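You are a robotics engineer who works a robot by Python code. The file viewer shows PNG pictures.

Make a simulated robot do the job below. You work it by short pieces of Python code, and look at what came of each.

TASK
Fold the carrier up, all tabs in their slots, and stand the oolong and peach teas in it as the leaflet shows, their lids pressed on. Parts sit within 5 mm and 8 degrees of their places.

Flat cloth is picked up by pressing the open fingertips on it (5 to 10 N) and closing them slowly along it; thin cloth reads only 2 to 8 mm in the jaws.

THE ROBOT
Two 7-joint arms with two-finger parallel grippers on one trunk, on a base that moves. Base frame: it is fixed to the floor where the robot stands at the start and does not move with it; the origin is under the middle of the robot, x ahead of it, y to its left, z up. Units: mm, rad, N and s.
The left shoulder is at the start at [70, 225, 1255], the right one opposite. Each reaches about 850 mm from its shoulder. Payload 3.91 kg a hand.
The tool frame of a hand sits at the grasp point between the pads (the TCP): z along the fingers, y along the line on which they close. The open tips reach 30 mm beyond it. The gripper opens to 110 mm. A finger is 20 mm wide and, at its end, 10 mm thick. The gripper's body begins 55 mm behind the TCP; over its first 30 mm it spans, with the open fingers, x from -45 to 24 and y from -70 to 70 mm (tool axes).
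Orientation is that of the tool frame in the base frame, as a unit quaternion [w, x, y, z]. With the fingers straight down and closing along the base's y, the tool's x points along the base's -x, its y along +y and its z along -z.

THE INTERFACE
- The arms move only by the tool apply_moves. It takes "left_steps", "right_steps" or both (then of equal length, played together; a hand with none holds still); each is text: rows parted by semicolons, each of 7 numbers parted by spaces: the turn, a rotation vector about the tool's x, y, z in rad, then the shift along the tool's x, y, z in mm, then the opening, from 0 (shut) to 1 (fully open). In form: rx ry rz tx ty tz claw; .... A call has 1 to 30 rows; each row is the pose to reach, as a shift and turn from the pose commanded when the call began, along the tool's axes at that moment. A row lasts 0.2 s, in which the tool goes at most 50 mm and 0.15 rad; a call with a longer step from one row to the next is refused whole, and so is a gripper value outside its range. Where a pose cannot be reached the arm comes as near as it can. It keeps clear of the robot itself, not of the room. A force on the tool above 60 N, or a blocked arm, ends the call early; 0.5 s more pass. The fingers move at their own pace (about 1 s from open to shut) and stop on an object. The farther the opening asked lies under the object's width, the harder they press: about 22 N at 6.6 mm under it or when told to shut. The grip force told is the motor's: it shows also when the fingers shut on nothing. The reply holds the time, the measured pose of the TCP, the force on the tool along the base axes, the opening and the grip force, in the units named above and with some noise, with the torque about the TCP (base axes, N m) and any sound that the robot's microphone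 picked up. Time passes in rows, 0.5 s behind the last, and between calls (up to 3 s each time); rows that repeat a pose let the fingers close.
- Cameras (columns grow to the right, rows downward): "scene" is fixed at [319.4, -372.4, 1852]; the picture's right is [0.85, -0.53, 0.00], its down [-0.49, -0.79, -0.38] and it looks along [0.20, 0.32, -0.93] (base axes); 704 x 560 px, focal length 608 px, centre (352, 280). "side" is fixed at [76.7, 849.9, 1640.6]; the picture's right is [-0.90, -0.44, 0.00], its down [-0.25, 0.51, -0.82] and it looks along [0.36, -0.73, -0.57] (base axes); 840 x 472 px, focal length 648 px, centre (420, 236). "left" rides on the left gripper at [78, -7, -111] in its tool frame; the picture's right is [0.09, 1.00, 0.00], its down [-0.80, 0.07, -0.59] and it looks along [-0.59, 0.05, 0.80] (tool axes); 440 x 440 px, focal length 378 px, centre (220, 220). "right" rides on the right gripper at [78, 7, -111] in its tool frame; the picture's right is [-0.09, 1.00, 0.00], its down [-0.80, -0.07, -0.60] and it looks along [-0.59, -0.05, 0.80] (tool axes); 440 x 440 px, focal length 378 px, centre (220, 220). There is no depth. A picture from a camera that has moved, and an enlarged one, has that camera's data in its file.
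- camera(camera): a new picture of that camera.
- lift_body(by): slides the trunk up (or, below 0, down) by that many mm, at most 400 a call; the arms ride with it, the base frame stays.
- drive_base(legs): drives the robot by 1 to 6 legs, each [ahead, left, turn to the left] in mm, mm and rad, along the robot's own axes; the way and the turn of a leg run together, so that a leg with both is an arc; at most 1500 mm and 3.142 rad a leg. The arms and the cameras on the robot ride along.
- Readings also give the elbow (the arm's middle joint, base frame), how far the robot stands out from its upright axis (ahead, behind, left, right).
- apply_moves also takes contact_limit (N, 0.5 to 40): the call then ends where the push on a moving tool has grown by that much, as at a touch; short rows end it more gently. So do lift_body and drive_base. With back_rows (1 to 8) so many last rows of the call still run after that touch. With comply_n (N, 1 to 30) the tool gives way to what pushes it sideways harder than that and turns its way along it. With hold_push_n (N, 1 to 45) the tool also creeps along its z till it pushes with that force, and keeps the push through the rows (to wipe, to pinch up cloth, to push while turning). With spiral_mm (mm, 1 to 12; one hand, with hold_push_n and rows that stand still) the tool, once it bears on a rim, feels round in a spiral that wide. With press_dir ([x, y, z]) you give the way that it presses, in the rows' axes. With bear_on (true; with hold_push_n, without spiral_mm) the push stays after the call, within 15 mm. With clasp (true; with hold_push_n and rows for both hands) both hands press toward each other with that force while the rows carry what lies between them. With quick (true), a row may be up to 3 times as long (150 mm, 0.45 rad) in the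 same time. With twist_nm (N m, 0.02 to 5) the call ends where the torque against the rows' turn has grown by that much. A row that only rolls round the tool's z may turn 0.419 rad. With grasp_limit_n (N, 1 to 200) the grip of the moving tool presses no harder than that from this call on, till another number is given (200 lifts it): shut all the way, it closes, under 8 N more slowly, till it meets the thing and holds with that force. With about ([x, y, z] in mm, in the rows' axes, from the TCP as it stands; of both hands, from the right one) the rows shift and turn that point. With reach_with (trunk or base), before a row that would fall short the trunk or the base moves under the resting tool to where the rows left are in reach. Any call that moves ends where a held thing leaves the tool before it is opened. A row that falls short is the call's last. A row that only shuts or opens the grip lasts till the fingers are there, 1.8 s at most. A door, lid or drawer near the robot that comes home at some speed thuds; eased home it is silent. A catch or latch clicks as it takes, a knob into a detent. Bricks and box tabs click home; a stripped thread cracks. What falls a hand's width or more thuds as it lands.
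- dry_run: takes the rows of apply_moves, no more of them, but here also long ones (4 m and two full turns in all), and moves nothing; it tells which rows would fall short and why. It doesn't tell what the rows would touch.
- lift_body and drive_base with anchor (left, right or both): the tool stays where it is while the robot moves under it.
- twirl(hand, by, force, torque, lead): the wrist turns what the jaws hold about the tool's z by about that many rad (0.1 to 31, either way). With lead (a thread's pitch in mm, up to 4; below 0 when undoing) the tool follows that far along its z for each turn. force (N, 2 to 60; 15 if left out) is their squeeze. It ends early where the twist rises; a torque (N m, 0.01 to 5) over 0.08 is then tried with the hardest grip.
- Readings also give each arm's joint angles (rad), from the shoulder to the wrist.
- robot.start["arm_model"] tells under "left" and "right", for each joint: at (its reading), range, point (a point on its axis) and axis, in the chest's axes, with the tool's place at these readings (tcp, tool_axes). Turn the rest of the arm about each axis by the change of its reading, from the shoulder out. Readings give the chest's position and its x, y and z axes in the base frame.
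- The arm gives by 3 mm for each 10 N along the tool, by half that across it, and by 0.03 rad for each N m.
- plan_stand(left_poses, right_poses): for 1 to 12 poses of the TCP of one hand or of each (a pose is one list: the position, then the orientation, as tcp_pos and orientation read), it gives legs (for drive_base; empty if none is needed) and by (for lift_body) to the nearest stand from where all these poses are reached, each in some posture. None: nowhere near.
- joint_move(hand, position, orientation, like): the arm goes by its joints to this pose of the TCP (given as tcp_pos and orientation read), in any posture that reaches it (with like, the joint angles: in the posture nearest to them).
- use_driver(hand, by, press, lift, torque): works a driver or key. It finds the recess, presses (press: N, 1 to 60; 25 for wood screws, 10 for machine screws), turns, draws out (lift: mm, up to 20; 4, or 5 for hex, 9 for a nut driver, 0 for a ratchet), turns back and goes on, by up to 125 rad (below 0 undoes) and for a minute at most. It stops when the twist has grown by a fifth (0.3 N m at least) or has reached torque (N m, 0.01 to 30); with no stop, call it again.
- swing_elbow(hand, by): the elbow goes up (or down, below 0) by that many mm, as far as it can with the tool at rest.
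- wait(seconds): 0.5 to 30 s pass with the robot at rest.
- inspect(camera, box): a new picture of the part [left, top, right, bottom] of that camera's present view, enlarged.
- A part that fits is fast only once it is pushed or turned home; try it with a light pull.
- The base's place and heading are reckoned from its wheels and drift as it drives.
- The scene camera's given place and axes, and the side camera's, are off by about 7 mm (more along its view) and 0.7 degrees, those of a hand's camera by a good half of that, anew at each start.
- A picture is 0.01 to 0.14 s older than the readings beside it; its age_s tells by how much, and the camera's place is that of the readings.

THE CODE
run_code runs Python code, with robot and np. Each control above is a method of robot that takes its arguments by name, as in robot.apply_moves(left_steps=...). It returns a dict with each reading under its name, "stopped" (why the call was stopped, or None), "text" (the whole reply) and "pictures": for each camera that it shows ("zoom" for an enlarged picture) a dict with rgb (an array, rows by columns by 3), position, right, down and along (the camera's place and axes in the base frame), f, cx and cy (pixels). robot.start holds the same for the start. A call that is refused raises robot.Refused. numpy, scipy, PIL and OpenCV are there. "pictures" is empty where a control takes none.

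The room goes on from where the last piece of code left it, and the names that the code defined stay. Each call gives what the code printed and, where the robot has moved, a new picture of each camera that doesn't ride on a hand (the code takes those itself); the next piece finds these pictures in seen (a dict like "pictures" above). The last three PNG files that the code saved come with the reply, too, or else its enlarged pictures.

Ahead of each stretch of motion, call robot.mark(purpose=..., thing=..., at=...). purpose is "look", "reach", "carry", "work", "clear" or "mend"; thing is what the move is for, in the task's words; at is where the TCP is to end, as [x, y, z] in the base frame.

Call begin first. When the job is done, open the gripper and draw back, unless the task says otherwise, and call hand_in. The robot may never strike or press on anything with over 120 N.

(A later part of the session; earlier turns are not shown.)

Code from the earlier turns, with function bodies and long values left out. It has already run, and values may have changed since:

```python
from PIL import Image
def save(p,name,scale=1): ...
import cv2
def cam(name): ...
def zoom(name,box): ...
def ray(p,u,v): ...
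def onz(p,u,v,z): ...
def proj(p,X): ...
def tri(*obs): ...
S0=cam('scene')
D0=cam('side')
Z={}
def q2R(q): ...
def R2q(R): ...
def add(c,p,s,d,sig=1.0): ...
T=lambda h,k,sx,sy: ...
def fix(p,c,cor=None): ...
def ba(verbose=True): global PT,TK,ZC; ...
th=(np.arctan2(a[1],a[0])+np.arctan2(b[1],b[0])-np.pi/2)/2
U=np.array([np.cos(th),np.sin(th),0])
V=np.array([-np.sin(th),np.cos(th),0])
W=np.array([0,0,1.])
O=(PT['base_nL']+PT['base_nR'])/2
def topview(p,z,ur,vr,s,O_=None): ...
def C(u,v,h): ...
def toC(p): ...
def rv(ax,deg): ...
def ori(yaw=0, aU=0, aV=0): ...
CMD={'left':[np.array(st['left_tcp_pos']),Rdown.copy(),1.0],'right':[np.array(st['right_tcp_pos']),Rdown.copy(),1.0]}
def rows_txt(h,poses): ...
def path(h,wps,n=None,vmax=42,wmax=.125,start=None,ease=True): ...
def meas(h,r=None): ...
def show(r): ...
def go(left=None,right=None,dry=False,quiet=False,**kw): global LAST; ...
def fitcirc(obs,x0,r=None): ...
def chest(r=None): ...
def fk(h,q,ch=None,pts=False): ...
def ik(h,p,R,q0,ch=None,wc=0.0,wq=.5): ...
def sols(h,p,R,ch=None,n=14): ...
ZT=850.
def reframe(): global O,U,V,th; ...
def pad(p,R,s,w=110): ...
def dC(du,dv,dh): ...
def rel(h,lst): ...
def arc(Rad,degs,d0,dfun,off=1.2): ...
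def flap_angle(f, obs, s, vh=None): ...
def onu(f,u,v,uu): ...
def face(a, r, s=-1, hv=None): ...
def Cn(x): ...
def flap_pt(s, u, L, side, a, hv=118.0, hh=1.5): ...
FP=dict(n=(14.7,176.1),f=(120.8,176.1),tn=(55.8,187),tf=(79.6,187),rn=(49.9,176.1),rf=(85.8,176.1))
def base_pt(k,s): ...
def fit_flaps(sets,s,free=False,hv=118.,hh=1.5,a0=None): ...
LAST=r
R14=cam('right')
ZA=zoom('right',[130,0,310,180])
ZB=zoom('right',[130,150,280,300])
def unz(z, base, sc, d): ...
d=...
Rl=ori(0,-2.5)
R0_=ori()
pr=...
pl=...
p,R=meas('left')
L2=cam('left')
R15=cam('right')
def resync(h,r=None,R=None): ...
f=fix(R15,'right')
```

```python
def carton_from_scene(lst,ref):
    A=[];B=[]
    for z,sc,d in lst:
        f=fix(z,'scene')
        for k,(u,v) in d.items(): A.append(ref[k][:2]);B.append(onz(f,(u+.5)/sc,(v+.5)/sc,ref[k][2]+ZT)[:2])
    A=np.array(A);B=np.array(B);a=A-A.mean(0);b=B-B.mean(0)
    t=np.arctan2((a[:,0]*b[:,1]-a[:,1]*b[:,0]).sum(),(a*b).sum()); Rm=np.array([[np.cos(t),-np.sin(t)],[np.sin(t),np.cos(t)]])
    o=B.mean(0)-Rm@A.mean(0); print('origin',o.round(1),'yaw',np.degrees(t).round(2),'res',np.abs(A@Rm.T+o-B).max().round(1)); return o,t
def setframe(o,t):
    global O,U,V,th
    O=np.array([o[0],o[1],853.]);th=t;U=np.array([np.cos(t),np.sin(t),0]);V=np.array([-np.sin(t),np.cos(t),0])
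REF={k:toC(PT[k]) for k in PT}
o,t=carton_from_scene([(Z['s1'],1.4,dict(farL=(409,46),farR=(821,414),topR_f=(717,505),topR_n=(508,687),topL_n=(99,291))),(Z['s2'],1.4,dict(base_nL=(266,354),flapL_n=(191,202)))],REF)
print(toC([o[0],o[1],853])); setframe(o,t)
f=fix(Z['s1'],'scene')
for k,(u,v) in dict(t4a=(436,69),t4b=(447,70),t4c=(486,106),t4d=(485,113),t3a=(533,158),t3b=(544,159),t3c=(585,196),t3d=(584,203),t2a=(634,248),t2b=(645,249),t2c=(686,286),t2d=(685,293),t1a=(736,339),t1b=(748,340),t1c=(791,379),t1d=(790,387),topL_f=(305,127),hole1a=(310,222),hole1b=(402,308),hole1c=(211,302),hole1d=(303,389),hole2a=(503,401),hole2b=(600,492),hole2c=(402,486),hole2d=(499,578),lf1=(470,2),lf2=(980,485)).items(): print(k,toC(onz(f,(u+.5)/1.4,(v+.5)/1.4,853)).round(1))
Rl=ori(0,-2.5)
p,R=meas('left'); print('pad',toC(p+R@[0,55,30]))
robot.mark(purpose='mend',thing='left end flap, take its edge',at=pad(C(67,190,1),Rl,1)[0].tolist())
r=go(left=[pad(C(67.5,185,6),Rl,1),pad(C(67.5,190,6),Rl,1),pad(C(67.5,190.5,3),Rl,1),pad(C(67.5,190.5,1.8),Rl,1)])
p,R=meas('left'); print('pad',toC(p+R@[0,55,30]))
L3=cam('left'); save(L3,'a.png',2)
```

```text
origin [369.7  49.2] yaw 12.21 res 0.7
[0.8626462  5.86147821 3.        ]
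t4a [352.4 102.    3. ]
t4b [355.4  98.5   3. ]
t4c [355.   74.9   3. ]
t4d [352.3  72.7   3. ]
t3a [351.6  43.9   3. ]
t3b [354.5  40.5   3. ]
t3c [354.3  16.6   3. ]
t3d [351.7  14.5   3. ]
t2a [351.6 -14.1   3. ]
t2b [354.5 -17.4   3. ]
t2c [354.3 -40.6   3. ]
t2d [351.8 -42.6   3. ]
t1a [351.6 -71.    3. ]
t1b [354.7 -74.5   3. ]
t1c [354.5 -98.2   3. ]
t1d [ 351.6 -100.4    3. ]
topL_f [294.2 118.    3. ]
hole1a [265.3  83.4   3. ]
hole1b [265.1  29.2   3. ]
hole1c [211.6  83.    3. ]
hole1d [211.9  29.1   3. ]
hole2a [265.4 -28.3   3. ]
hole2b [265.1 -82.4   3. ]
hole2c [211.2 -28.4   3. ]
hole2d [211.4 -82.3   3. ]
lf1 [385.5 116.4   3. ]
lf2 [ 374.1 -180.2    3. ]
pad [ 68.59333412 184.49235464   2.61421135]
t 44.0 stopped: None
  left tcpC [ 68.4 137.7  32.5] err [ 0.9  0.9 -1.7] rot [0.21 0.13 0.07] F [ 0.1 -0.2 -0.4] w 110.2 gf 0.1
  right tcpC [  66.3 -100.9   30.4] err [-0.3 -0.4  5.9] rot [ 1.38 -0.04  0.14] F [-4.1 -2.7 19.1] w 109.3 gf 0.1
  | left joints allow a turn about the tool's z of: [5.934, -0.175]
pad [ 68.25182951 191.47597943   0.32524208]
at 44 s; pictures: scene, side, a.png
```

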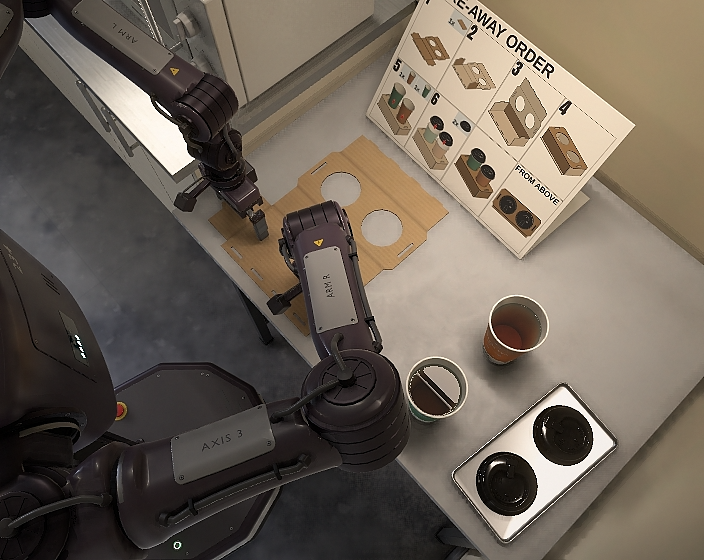

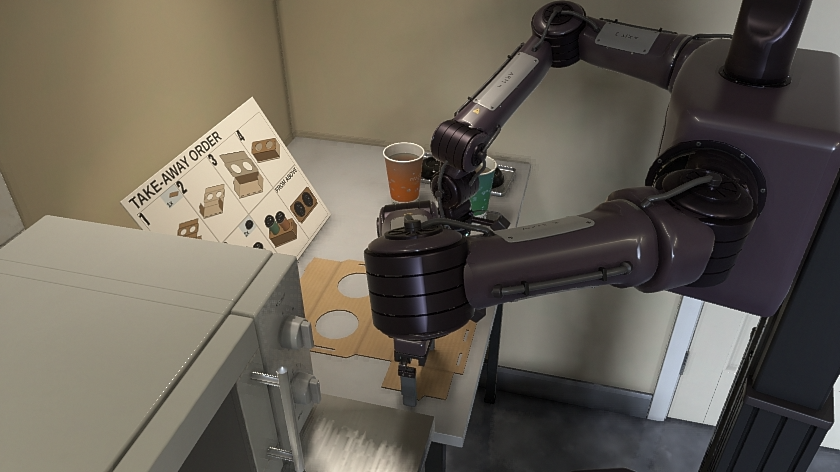

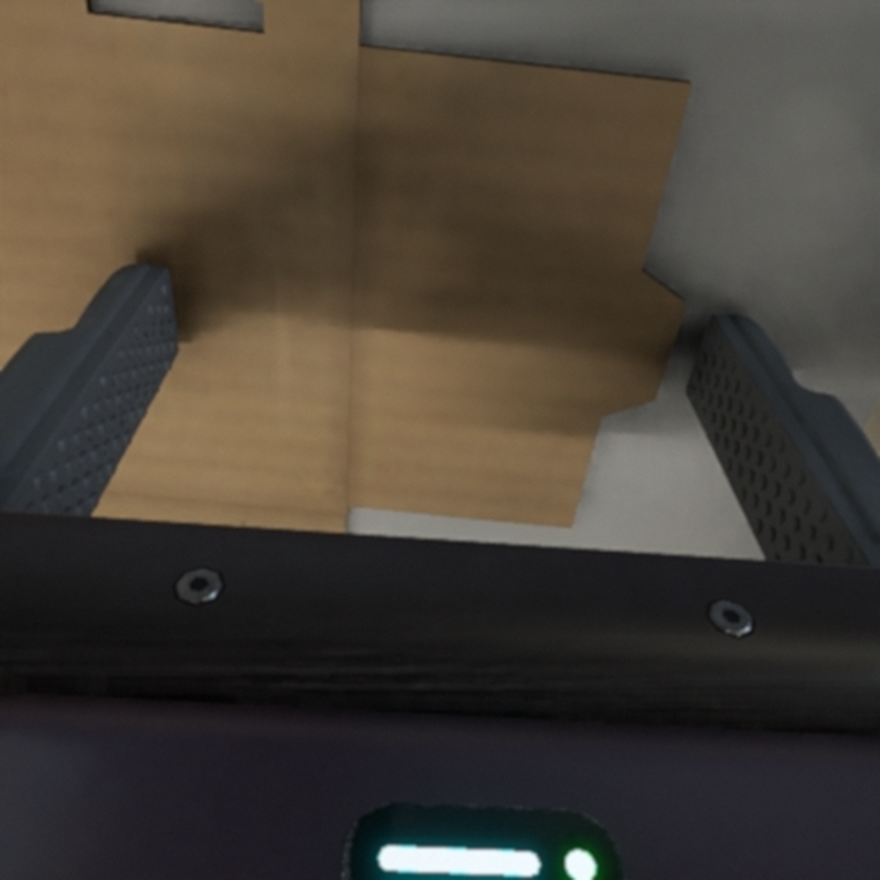

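```python
robot.mark(purpose='work',thing='left end flap, fold it up',at=C(68,100,90).tolist())
lst=[(-.5,-3.5,-.3)]+[(-.5,-5,-.5)]*4+[(-.5,-5-69.5*(1-np.cos(np.radians(a))),69.5*np.sin(np.radians(a))) for a in(1,3,6,9,13,17)]
r=go(left=rel('left',lst),hold_push_n=10,press_dir=(CMD['left'][1].T@-V).tolist())
p,R=meas('left'); pc=toC(p+R@[0,55,30]); print('pad',pc); resync('left',R=Rl)
save(cam('left'),'a.png',2)
if np.array(r['left_wrist_force'])@V>5:
    a0=np.radians(17); Rad=70
    lst=[(0,-Rad*(np.cos(a0)-np.cos(np.radians(a))),Rad*(np.sin(np.radians(a))-np.sin(a0))) for a in(21,27,34,42,50,58,65)]
    d=-V*np.cos(np.radians(38))-W*np.sin(np.radians(38))
    r=go(left=rel('left',lst),hold_push_n=9,press_dir=(CMD['left'][1].T@d).tolist()); resync('left',R=Rl)
    p,R=meas('left'); print('pad',toC(p+R@[0,55,30]))
    L4=cam('left'); save(L4,'b.png',2)
```

```text
t 46.7 stopped: None
  left tcpC [ 68.3 127.6  53.8] err [0. 0. 0.] rot [ 0.9   0.17 -0.04] F [1.2 7.9 0.2] w 110.2 gf 0.0
  right tcpC [  66.4 -100.9   30.4] err [-0.2 -0.3  5.9] rot [ 1.38 -0.04  0.14] F [-3.4 -5.5 19.7] w 108.5 gf 0.1
  | left joints allow a turn about the tool's z of: [5.934, -0.175]
pad [ 68.19960044 181.76372552  22.28019146]
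t 48.6 stopped: None
  left tcpC [67.7 88.9 96.4] err [0. 0. 0.] rot [ 0.78  0.07 -0.04] F [0.2 2.9 2.3] w 110.2 gf 0.1
  right tcpC [  66.4 -100.9   30.4] err [-0.2 -0.3  5.9] rot [ 1.38 -0.04  0.14] F [-4.1 -4.2 18.2] w 108.5 gf 0.0
  | left joints allow a turn about the tool's z of: [6.109, 0.0]
pad [ 67.74199986 142.92527593  64.76097721]
at 49 s; pictures: scene, side, a.png, b.png
```

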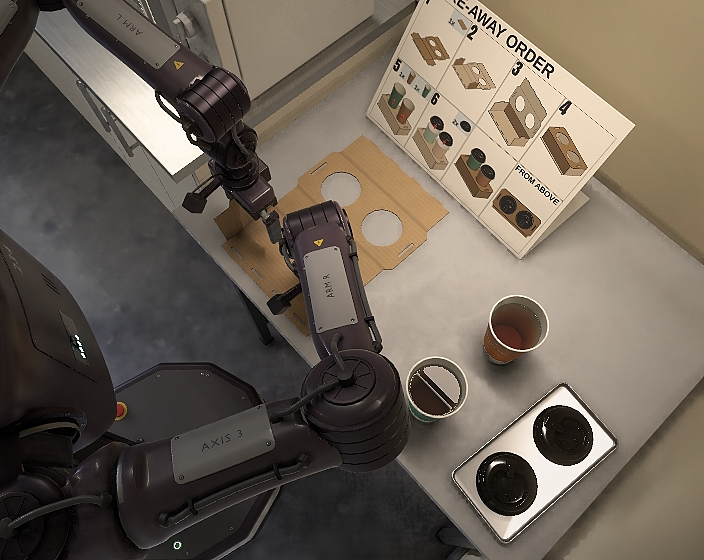

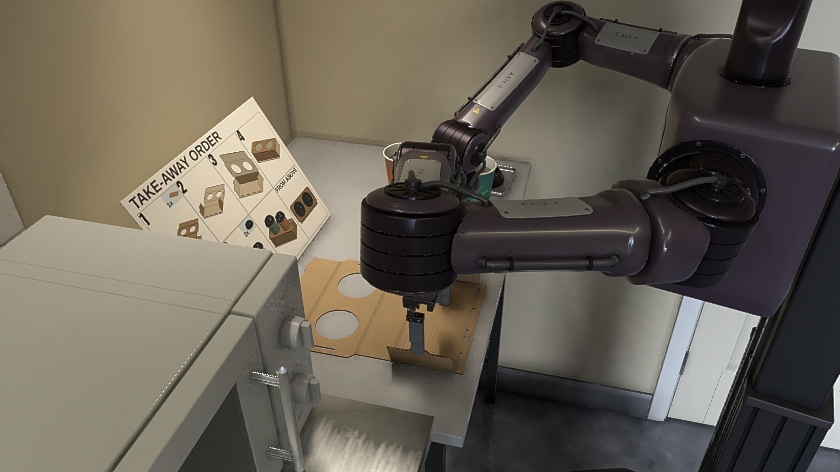

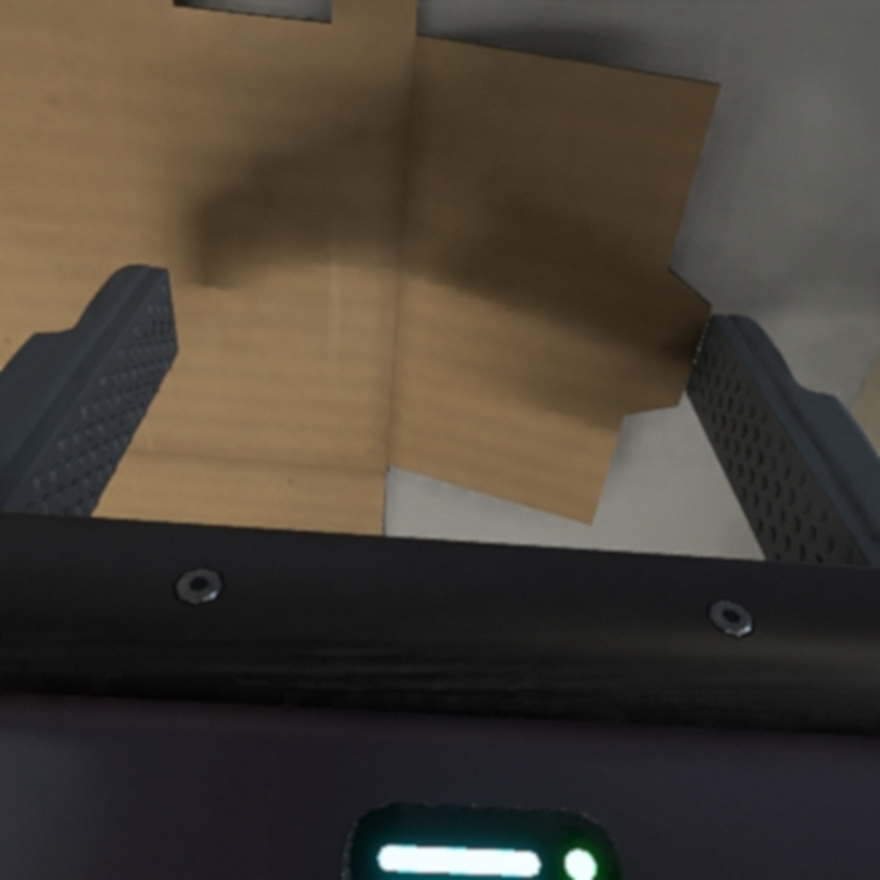

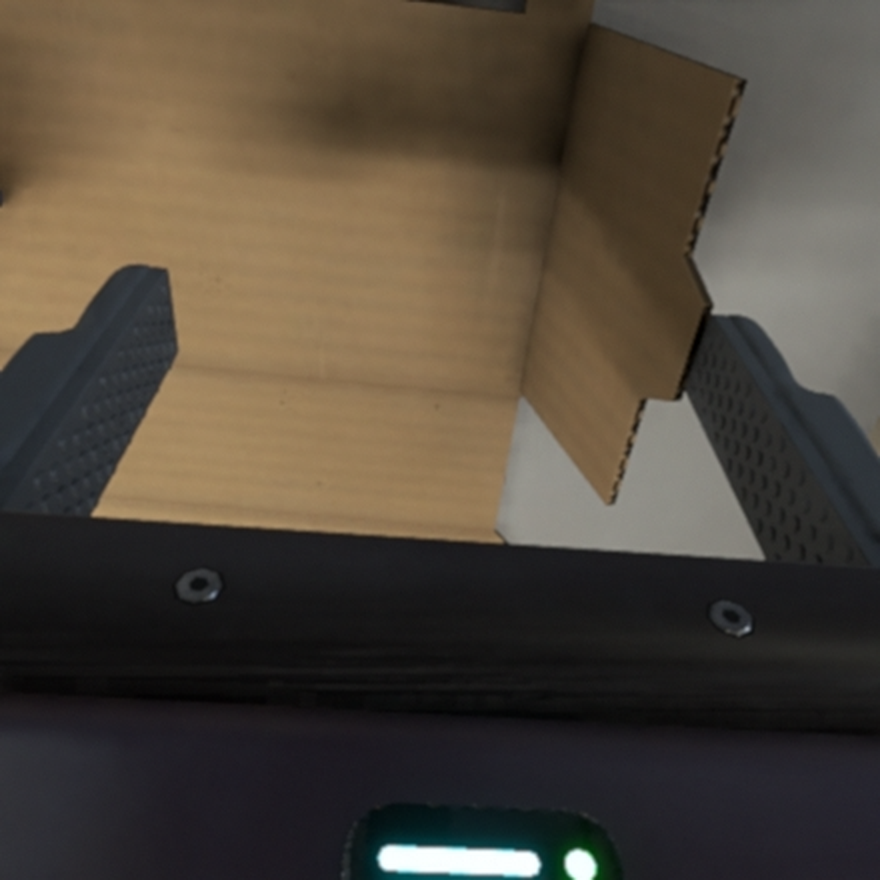

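```python
Rl2=ori(-2,-2.5)
rows=[pad(C(68,145,70),Rl,1),(C(68,110,106),Rl,.7),(C(68,138,106),Rl,40/110),pad(C(68,176,73),Rl,1,40)]
rows+=[pad(C(68,v,h),Rl,1,40) for v,h in[(178,48),(177.5,27),(173,24),(167,33),(159,43),(149,50),(134,53),(117,54)]]
rows+=[pad(C(68,v,h),Rl2,1,40) for v,h in[(102,55),face(121,58,1,117.3),face(131,58,1,117.3),face(138.5,58,1,117.3)]]
go(left=rows,dry=True)
```

```text
16 rows: every row is in reach
at 49 s; pictures: scene, side
```

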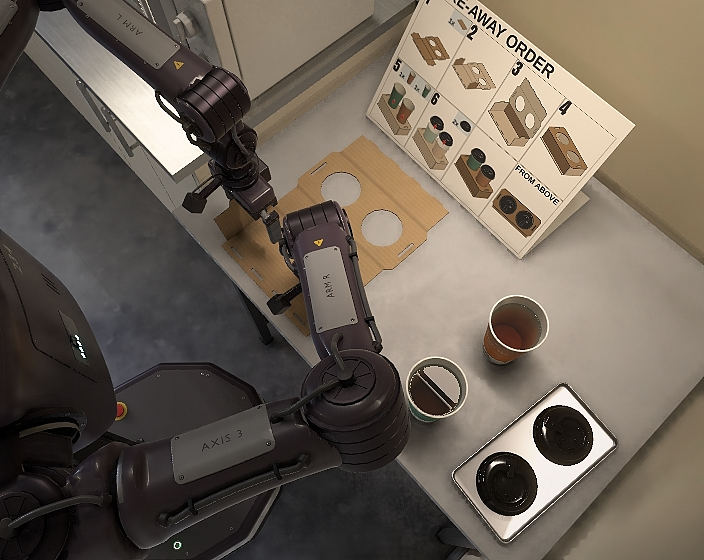

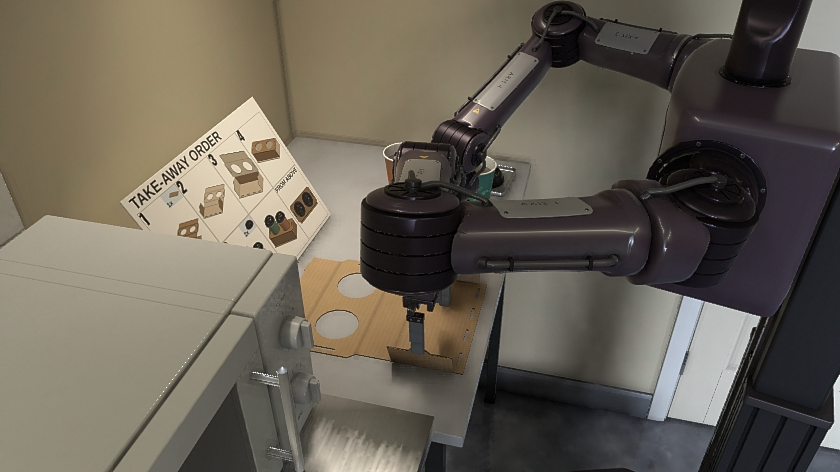

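```python
r=go(left=rows[:4])
L5=cam('left'); save(L5,'a.png',2)
f=fix(L5,'left')
im=Image.fromarray(L5['rgb']).resize((880,880),Image.LANCZOS); im=np.array(im)
for a,c in[(30,(255,0,0)),(37,(0,255,0)),(44,(0,0,255))]:
    for k in FP:
        q=proj(f,Cn(flap_pt(1,*FP[k],1,a,117.5,1.3)))*2; cv2.circle(im,tuple(int(x) for x in q),3,c,-1)
Image.fromarray(im).save('a.png')
```

```text
t 50.1 stopped: None
  left tcpC [ 68.3 157.8 103.2] err [ 0.3  0.5 -0.6] rot [ 0.08  0.03 -0.04] F [ 0.5  0.6 -0.7] w 39.9 gf 0.2
  right tcpC [  66.4 -100.8   30.4] err [-0.2 -0.2  5.9] rot [ 1.38 -0.04  0.14] F [-4.5 -3.9 21.1] w 108.5 gf 0.0
  | left joints allow a turn about the tool's z of: [5.934, -0.175]
at 50 s; pictures: scene, side, a.png
```

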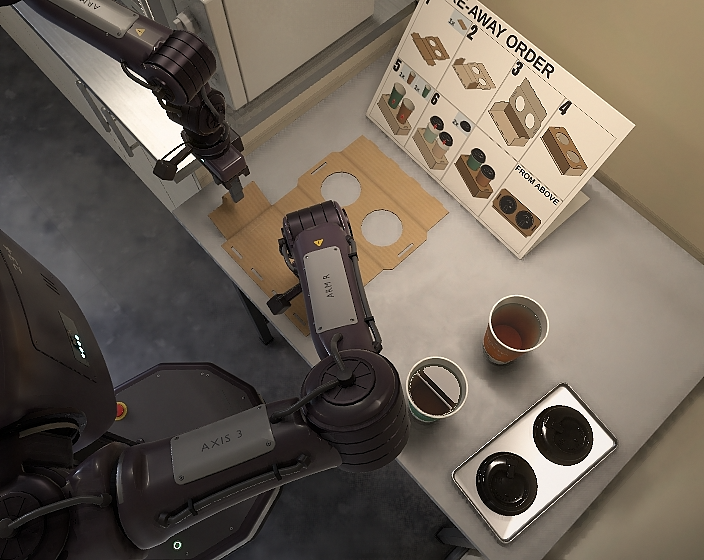

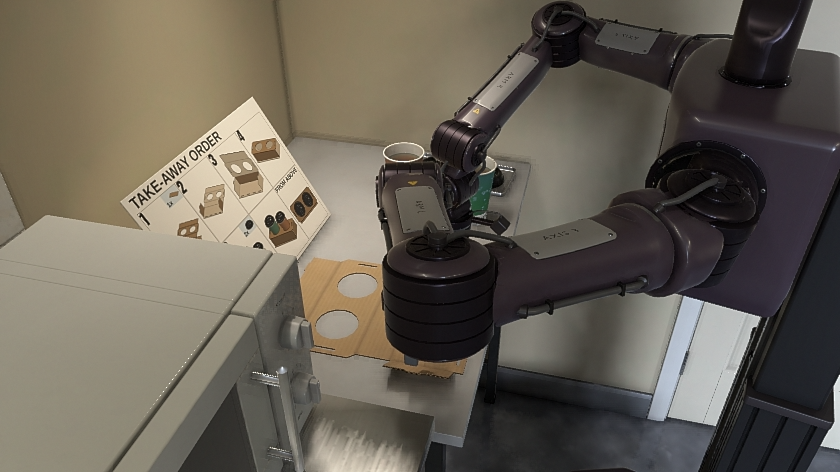

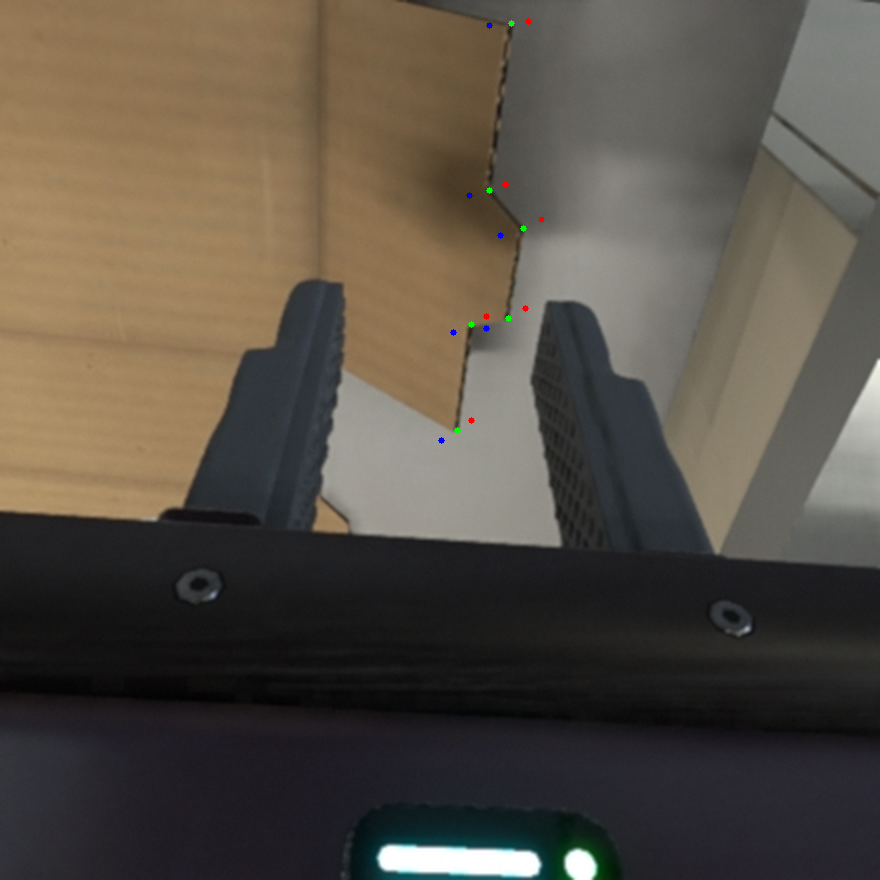

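```python
rows2=rows[4:-1]+[pad(C(68,*face(140,58,1,117.3)),Rl2,1,40)]
r=go(left=rows2)
L6=cam('left'); save(L6,'a.png',2)
r=go(left=[pad(C(68,v,h),Rl2,1,40) for v,h in[(90,54),(112,55),(132,55),(140,55)]])
L7=cam('left'); save(L7,'b.png',2)
```

```text
t 53.0 stopped: None
  left tcpC [66.7 54.3 73. ] err [-0.6 -0.9  2.2] rot [ 0.18 -0.06  0.  ] F [0.6 2.6 1.1] w 40.4 gf 1.3
  right tcpC [  66.5 -100.8   30.4] err [-0.1 -0.2  5.9] rot [ 1.38 -0.04  0.14] F [-3.6 -3.4 17.9] w 108.8 gf 0.1
  | left joints allow a turn about the tool's z of: [6.283, 0.0]
t 54.2 stopped: None
  left tcpC [ 66.6 121.6  86.1] err [-0.7  0.3  0.3] rot [-0.03  0.08 -0.  ] F [ 0.1  0.1 -0.3] w 40.1 gf 0.0
  right tcpC [  66.5 -100.8   30.4] err [-0.1 -0.2  5.9] rot [ 1.38 -0.04  0.14] F [-4.7 -2.9 22.1] w 109.1 gf 0.0
  | left joints allow a turn about the tool's z of: [5.934, -0.175]
at 54 s; pictures: scene, side, a.png, b.png
```

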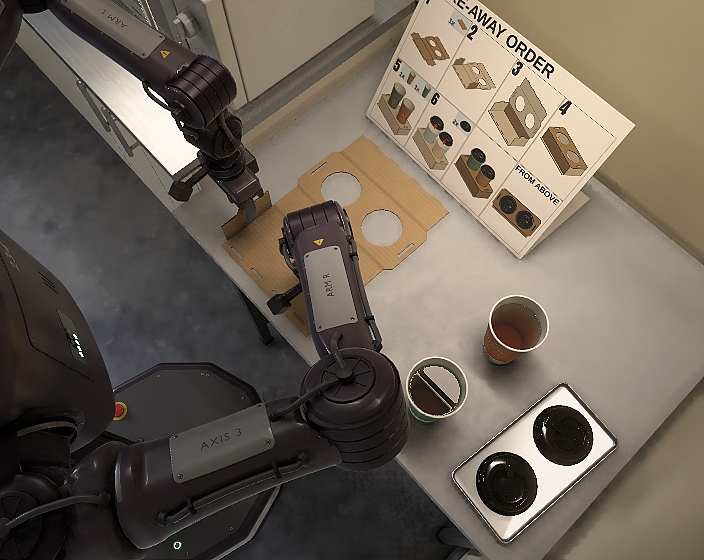

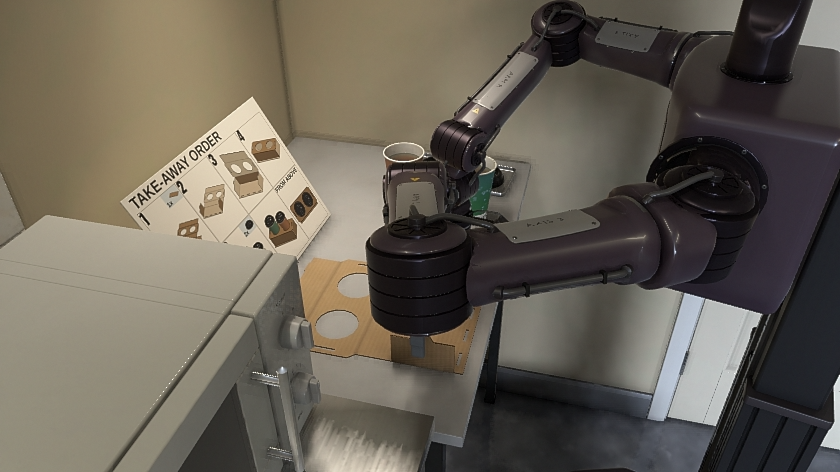

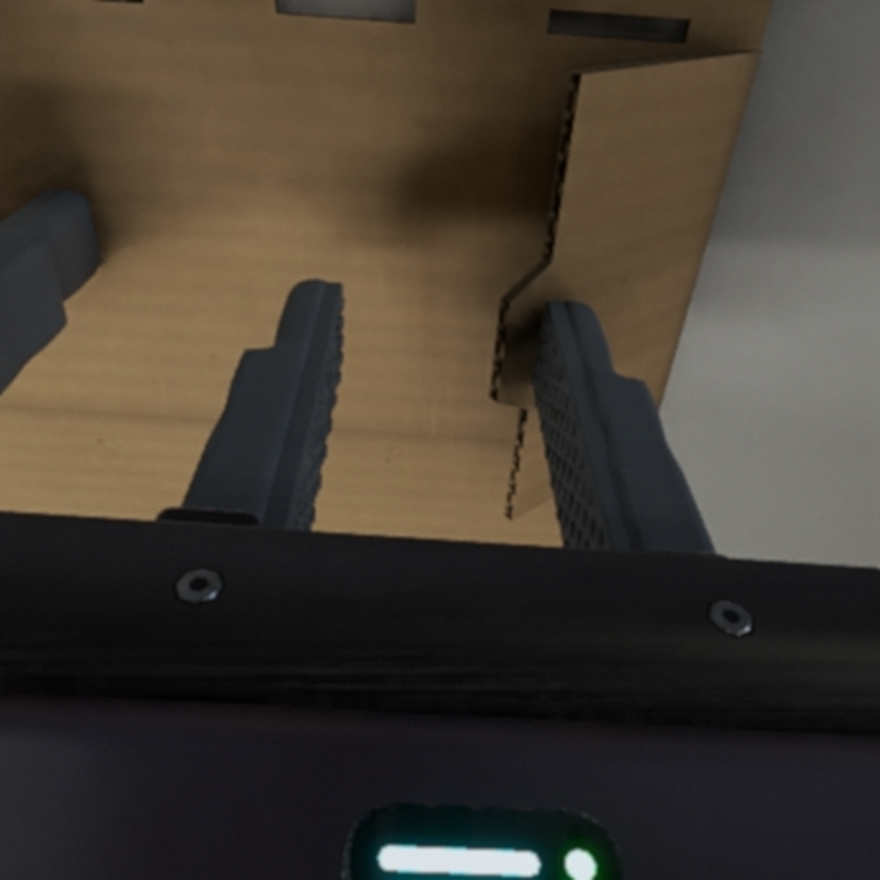

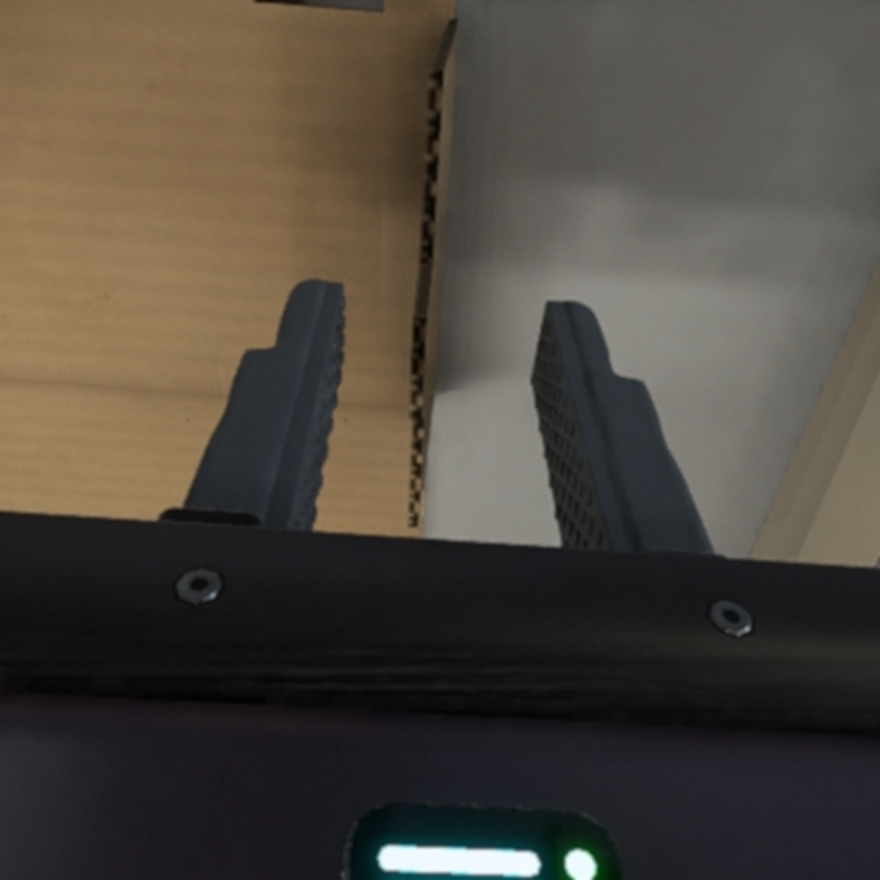

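```python
ZA=zoom('left',[115,0,265,150]); save(ZA,'a.png',2)
ZB=zoom('left',[140,135,280,275]); save(ZB,'b.png',2)
```

```text
at 54 s; pictures: a.png, b.png
```

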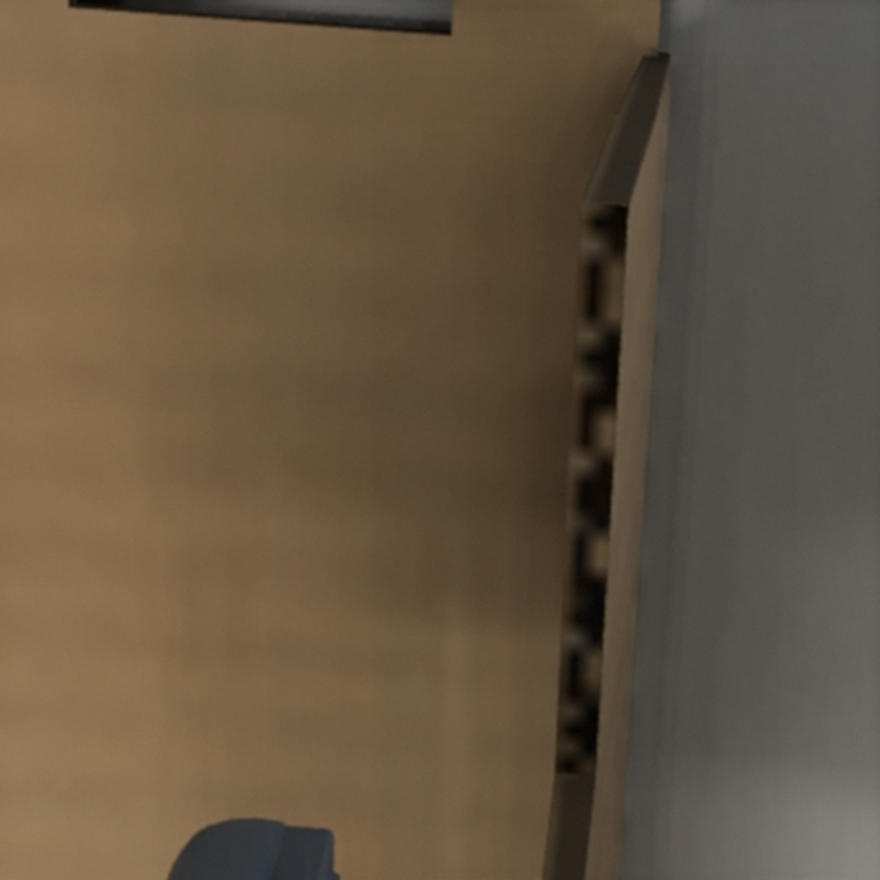

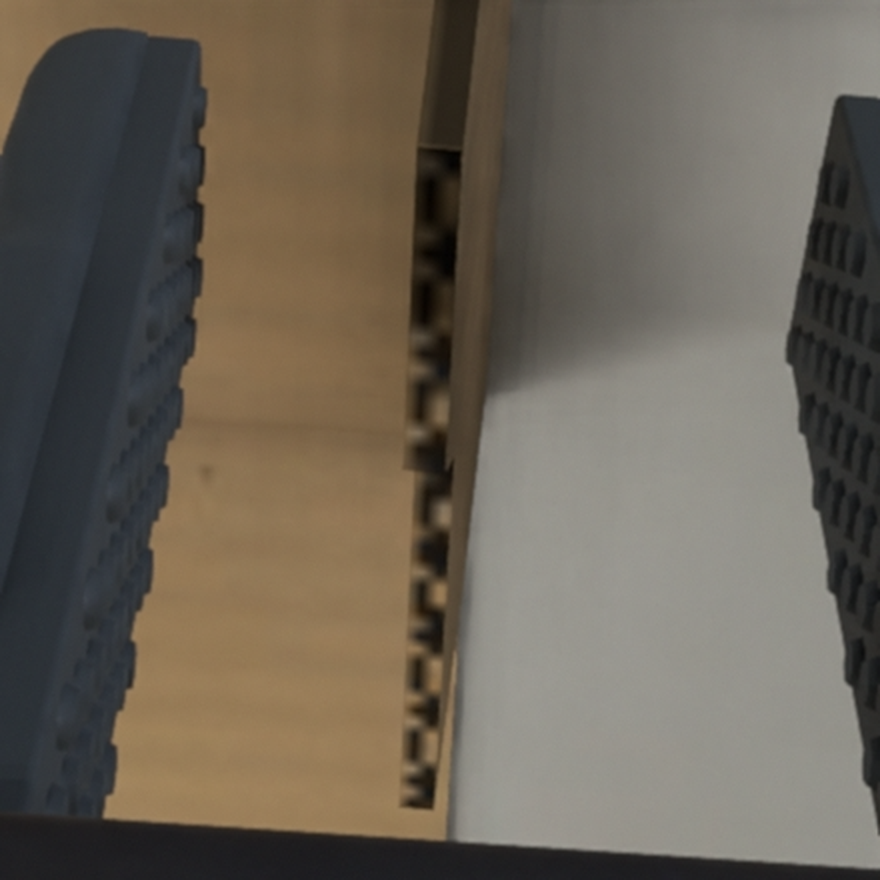

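```python
f7=fix(L7,'left')
d={**unz(ZA,L7,2,dict(s1_fi=(70,7),s1_fo=(452,34),root_n=(644,54),n_i=(583,204),n_o=(628,206))),**unz(ZB,L7,2,dict(tn_i=(417,147),tn_o=(462,149),tf_i=(403,468),tf_o=(446,471),f_i=(400,806),f_o=(433,808)))}
d6=dict(s1_fi=(547,35),s1_ni=(550,10),s1_no=(691,19),s1_fo=(686,43),s2_fo=(415,23),s2_fi=(276,13),n_i=(571,74),n_o=(581,74),tn_i=(500,299),tn_o=(508,300),tf_i=(490,400),tf_o=(497,401),f_i=(504,518),f_o=(511,519))
x=fit_flaps([(fix(L6,'left'),2,d6),(f7,2,d)],1,hh=1.3,a0=[138,90])
e=unz(ZB,L7,2,dict(a=(447,840),b=(457,650))); e.update(unz(ZA,L7,2,dict(c=(661,3),dd=(659,48))))
for k,(u,v) in e.items(): print(k,toC(onz(f7,(u+.5)/2,(v+.5)/2,852.6)).round(2))
for k,hh_ in(('n_i',59.4),('n_o',59.4),('tn_i',70.3),('tn_o',70.3),('tf_i',70.3),('tf_o',70.3),('f_i',59.4),('f_o',59.4)):
    u,v=d[k]; print(k,toC(onz(f7,(u+.5)/2,(v+.5)/2,850+hh_)).round(2))
```

```text
angle 138.93 +- 0.24 shift [-0.1  1.2  1.3] [0.15 0.37 0.01]
angle 92.05 +- 0.28 shift [ 1.8  0.7 -0.4] [ 0.02  0.46 -0.1 ]
rms 1.08 
a [179.61 118.73   2.6 ]
b [151.74 118.56   2.6 ]
c [ 12.64 118.77   2.6 ]
dd [ 15.7  118.83   2.6 ]
n_i [ 16.84 115.43  59.4 ]
n_o [ 16.77 118.02  59.4 ]
tn_i [ 57.75 114.9   70.3 ]
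tn_o [ 57.68 117.61  70.3 ]
tf_i [ 81.37 114.85  70.3 ]
tf_o [ 81.38 117.7   70.3 ]
f_i [121.87 115.26  59.4 ]
f_o [121.85 117.91  59.4 ]
at 54 s; pictures: none, as the robot has not moved
```

```python
robot.mark(purpose='work',thing='left end flap, set it square',at=C(67,137,86).tolist())
r=go(left=rel('left',[(0,8,0),(0,13,0),(0,15,0)]))
L8=cam('left')
ZA=zoom('left',[70,0,230,160]); save(ZA,'a.png',2)
ZB=zoom('left',[110,135,250,275]); save(ZB,'b.png',2)
```

```text
t 55.1 stopped: None
  left tcpC [ 66.5 136.4  85.9] err [-0.8  0.1  0.1] rot [ 0.07 -0.04  0.  ] F [-0.2  0.5 -0.2] w 40.1 gf 0.0
  right tcpC [  66.5 -100.8   30.4] err [-0.1 -0.2  5.9] rot [ 1.15 -0.01  0.02] F [-4.7 -4.6 20.5] w 109.1 gf 0.1
  | left joints allow a turn about the tool's z of: [5.934, -0.175]
at 55 s; pictures: scene, side, a.png, b.png
```

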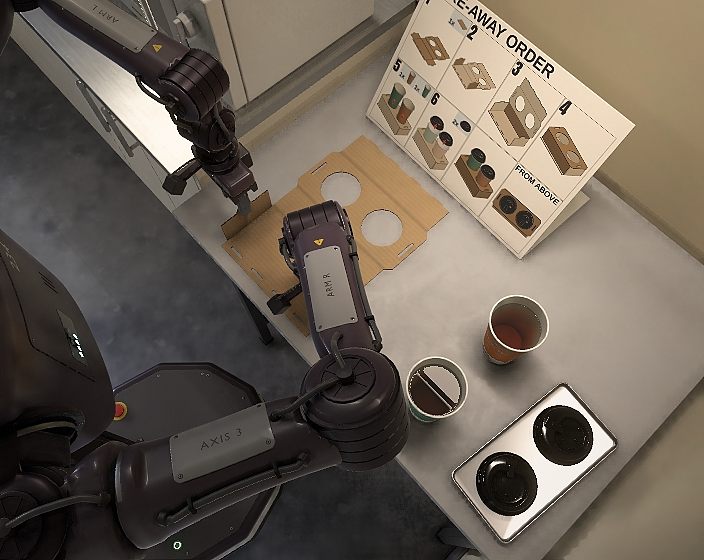

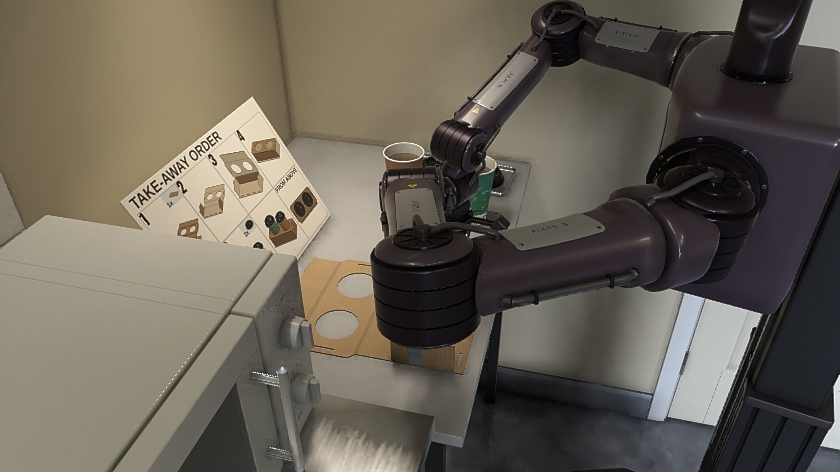

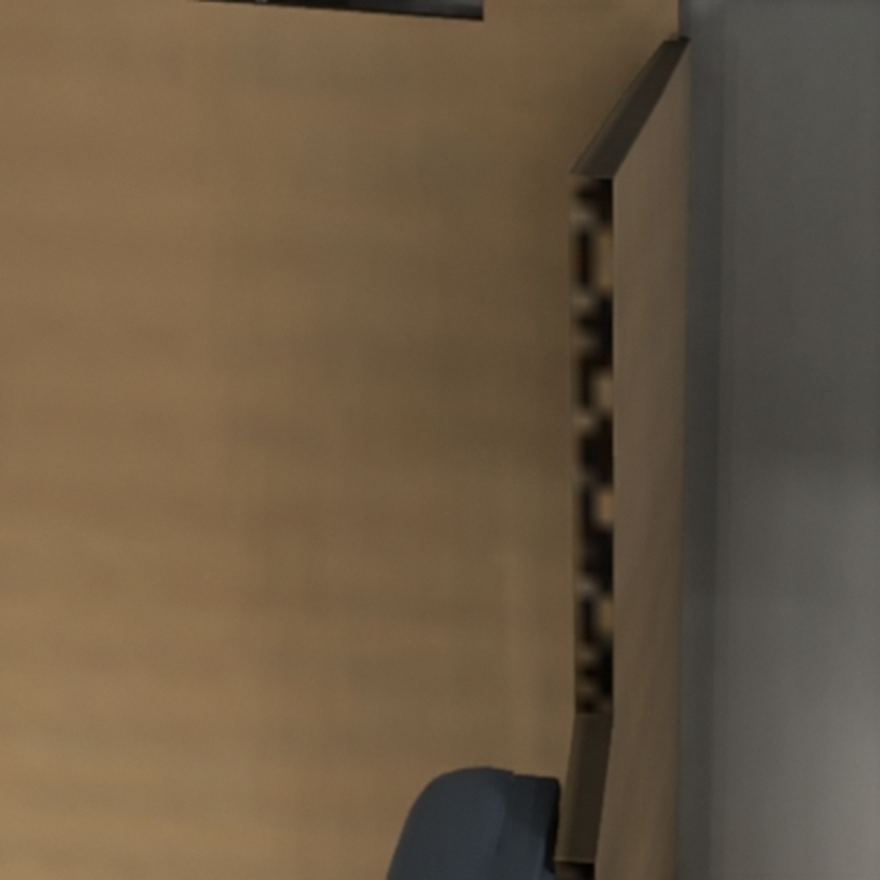

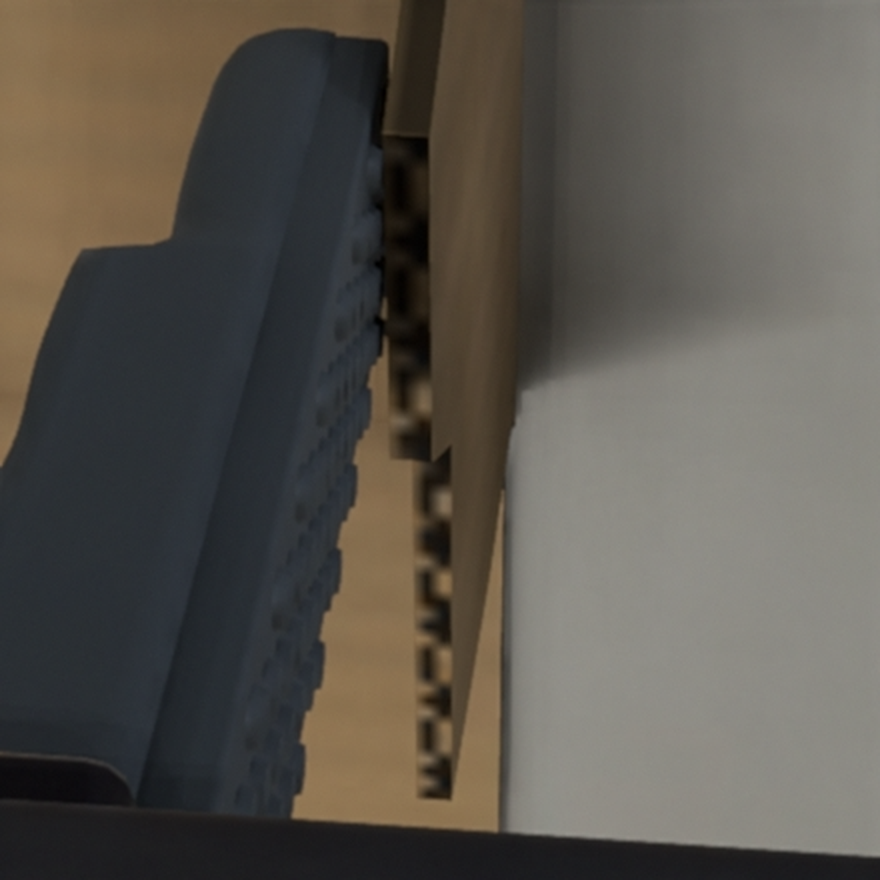

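```python
def offs(f,ZA,ZB,base,edgeA,edgeB,tipA,tipB):
    e={**unz(ZA,base,2,edgeA),**unz(ZB,base,2,edgeB)}
    E=np.array([toC(onz(f,(u+.5)/2,(v+.5)/2,852.6)) for u,v in e.values()]); c=np.polyfit(E[:,0],E[:,1],1); print('edge',E[:,1].round(2))
    t={**unz(ZA,base,2,tipA),**unz(ZB,base,2,tipB)}
    for k,(u,v) in t.items():
        X=toC(onz(f,(u+.5)/2,(v+.5)/2,850+(70.3 if k[0]=='t' else 59.4))); print(k,X.round(1),'off',(X[1]-np.polyval(c,X[0])).round(2))
offs(fix(L8,'left'),ZA,ZB,L8,dict(a=(679,3),b=(679,36)),dict(c=(499,830),d=(502,520)),dict(n_i=(572,174),n_o=(613,177)),dict(tn_i=(383,134),tn_o=(429,137),tf_i=(390,458),tf_o=(433,461),f_i=(419,797),f_o=(452,799)))
```

```text
edge [118.45 118.49 118.32 118.17]
n_i [ 15.8 116.9  59.4] off -1.5
n_o [ 15.8 119.5  59.4] off 1.03
tn_i [ 57.1 116.6  70.3] off -1.77
tn_o [ 57.1 119.4  70.3] off 1.02
tf_i [ 80.9 116.6  70.3] off -1.71
tf_o [ 80.9 119.5  70.3] off 1.15
f_i [121.6 116.8  59.4] off -1.48
f_o [121.5 119.5  59.4] off 1.17
at 55 s; pictures: none, as the robot has not moved
```

```python
resync('right',R=R0_)
Rh=ori(90,30); Rf=ori(-90,0,2.5)
print('left y',Rf[:,1]@U,Rf[2,1],'z.U',Rf[:,2]@U,'x.V',Rf[:,0]@V)
def edge(p,R,off,g): return (p-R@np.array(off,float),R,g)
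pr=path('right',[(C(66.5,-101,75),R0_,1),(C(72,-98,118),ori(8,2),1),(C(130,-60,110),ori(55,17),1),(C(168,-14,65),Rh,1),edge(C(168,-2,7),Rh,[10,0,30],1)])
p,R,g=CMD['left']
pl=path('left',[(p+dC(0,-5,12),R,g),(p+dC(8,-12,32),R,.5),(C(190,95,120),ori(-50,0,1),1),(C(298,59,85),Rf,1),pad(C(359,58,6),Rf,1)],n=len(pr))
print(len(pr),len(pl))
go(left=pl,right=pr,dry=True)
print(robot.plan_stand(left_poses=[list(pl[-1][0])+[float(x) for x in R2q(pl[-1][1])]],right_poses=[list(pr[-1][0])+[float(x) for x in R2q(pr[-1][1])]])['text'])
# leaflet and microwave
Sx=fix(S0,'scene');Dx=fix(D0,'side')
for nm,a,b in[('leaf top right',(635,125),(252,96)),('leaf bottom right',(521,257),(331,216))]:
    X,e=tri((Sx,*a),(Dx,*b)); print(nm,toC(X).round(0),e)
```

```text
left y 0.9990482215818578 -0.04361938736533599 z.U -0.04361938736533599 x.V 1.0
17 17
17 rows: every row is in reach
legs: [[75.0, 0.0, 0.0]]
by: -100.0
leaf top right [ 522. -275.  266.] [0.7869862198969639, 0.7869862198966725]
leaf bottom right [ 376. -268.    5.] [3.082564450666029, 3.0825644506657706]
at 55 s; pictures: scene, side
```

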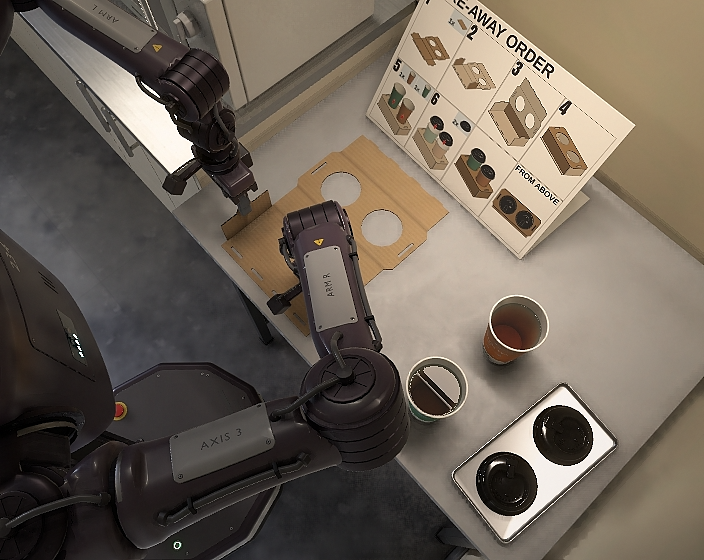

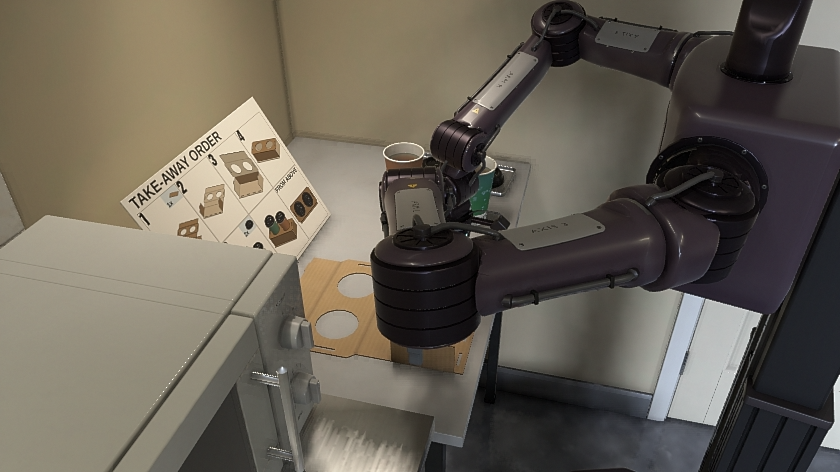

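```python
robot.mark(purpose='reach',thing='front wall of the carrier (left hand), top panel to hold it (right hand)',at=pl[-1][0].tolist())
r=go(left=pl,right=pr)
print(r['left_joint angles'],r['right_joint angles'],r['chest position'])
p,R=meas('left'); print('pad',toC(p+R@[0,55,30]))
p,R=meas('right'); print('edges',toC(p+R@[10,60,30]),toC(p+R@[10,-60,30]))
L9=cam('left'); save(L9,'a.png',2); R16=cam('right'); save(R16,'b.png',2)
```

```text
t 59.6 stopped: None
  left tcpC [309.7  56.2  35.3] err [ 4.4 -1.8 -3.1] rot [-0.05  0.11 -0.19] F [-0.3 -0.5 -0.9] w 109.9 gf 0.1
  right tcpC [167.1  -9.5  35.6] err [-0.9 -1.1 -2.4] rot [0.17 0.05 0.07] F [-0.1 -0.4 -0.6] w 109.5 gf 0.0
  | left joints allow a turn about the tool's z of: [4.014, -2.094]
  | right joints allow a turn about the tool's z of: [2.618, -4.363]
[1.487, -0.066, -2.534, 0.367, -1.033, 0.853, 0.915] [1.602, 0.101, -2.189, 1.189, -0.513, 0.52, 1.121] [6.8, 0.4, 1263.6]
pad [363.29289292  56.02092753   2.82380762]
edges [107.05431035  -3.13304238   4.6915106 ] [227.05416161  -2.9766553    4.58548552]
at 60 s; pictures: scene, side, a.png, b.png
```

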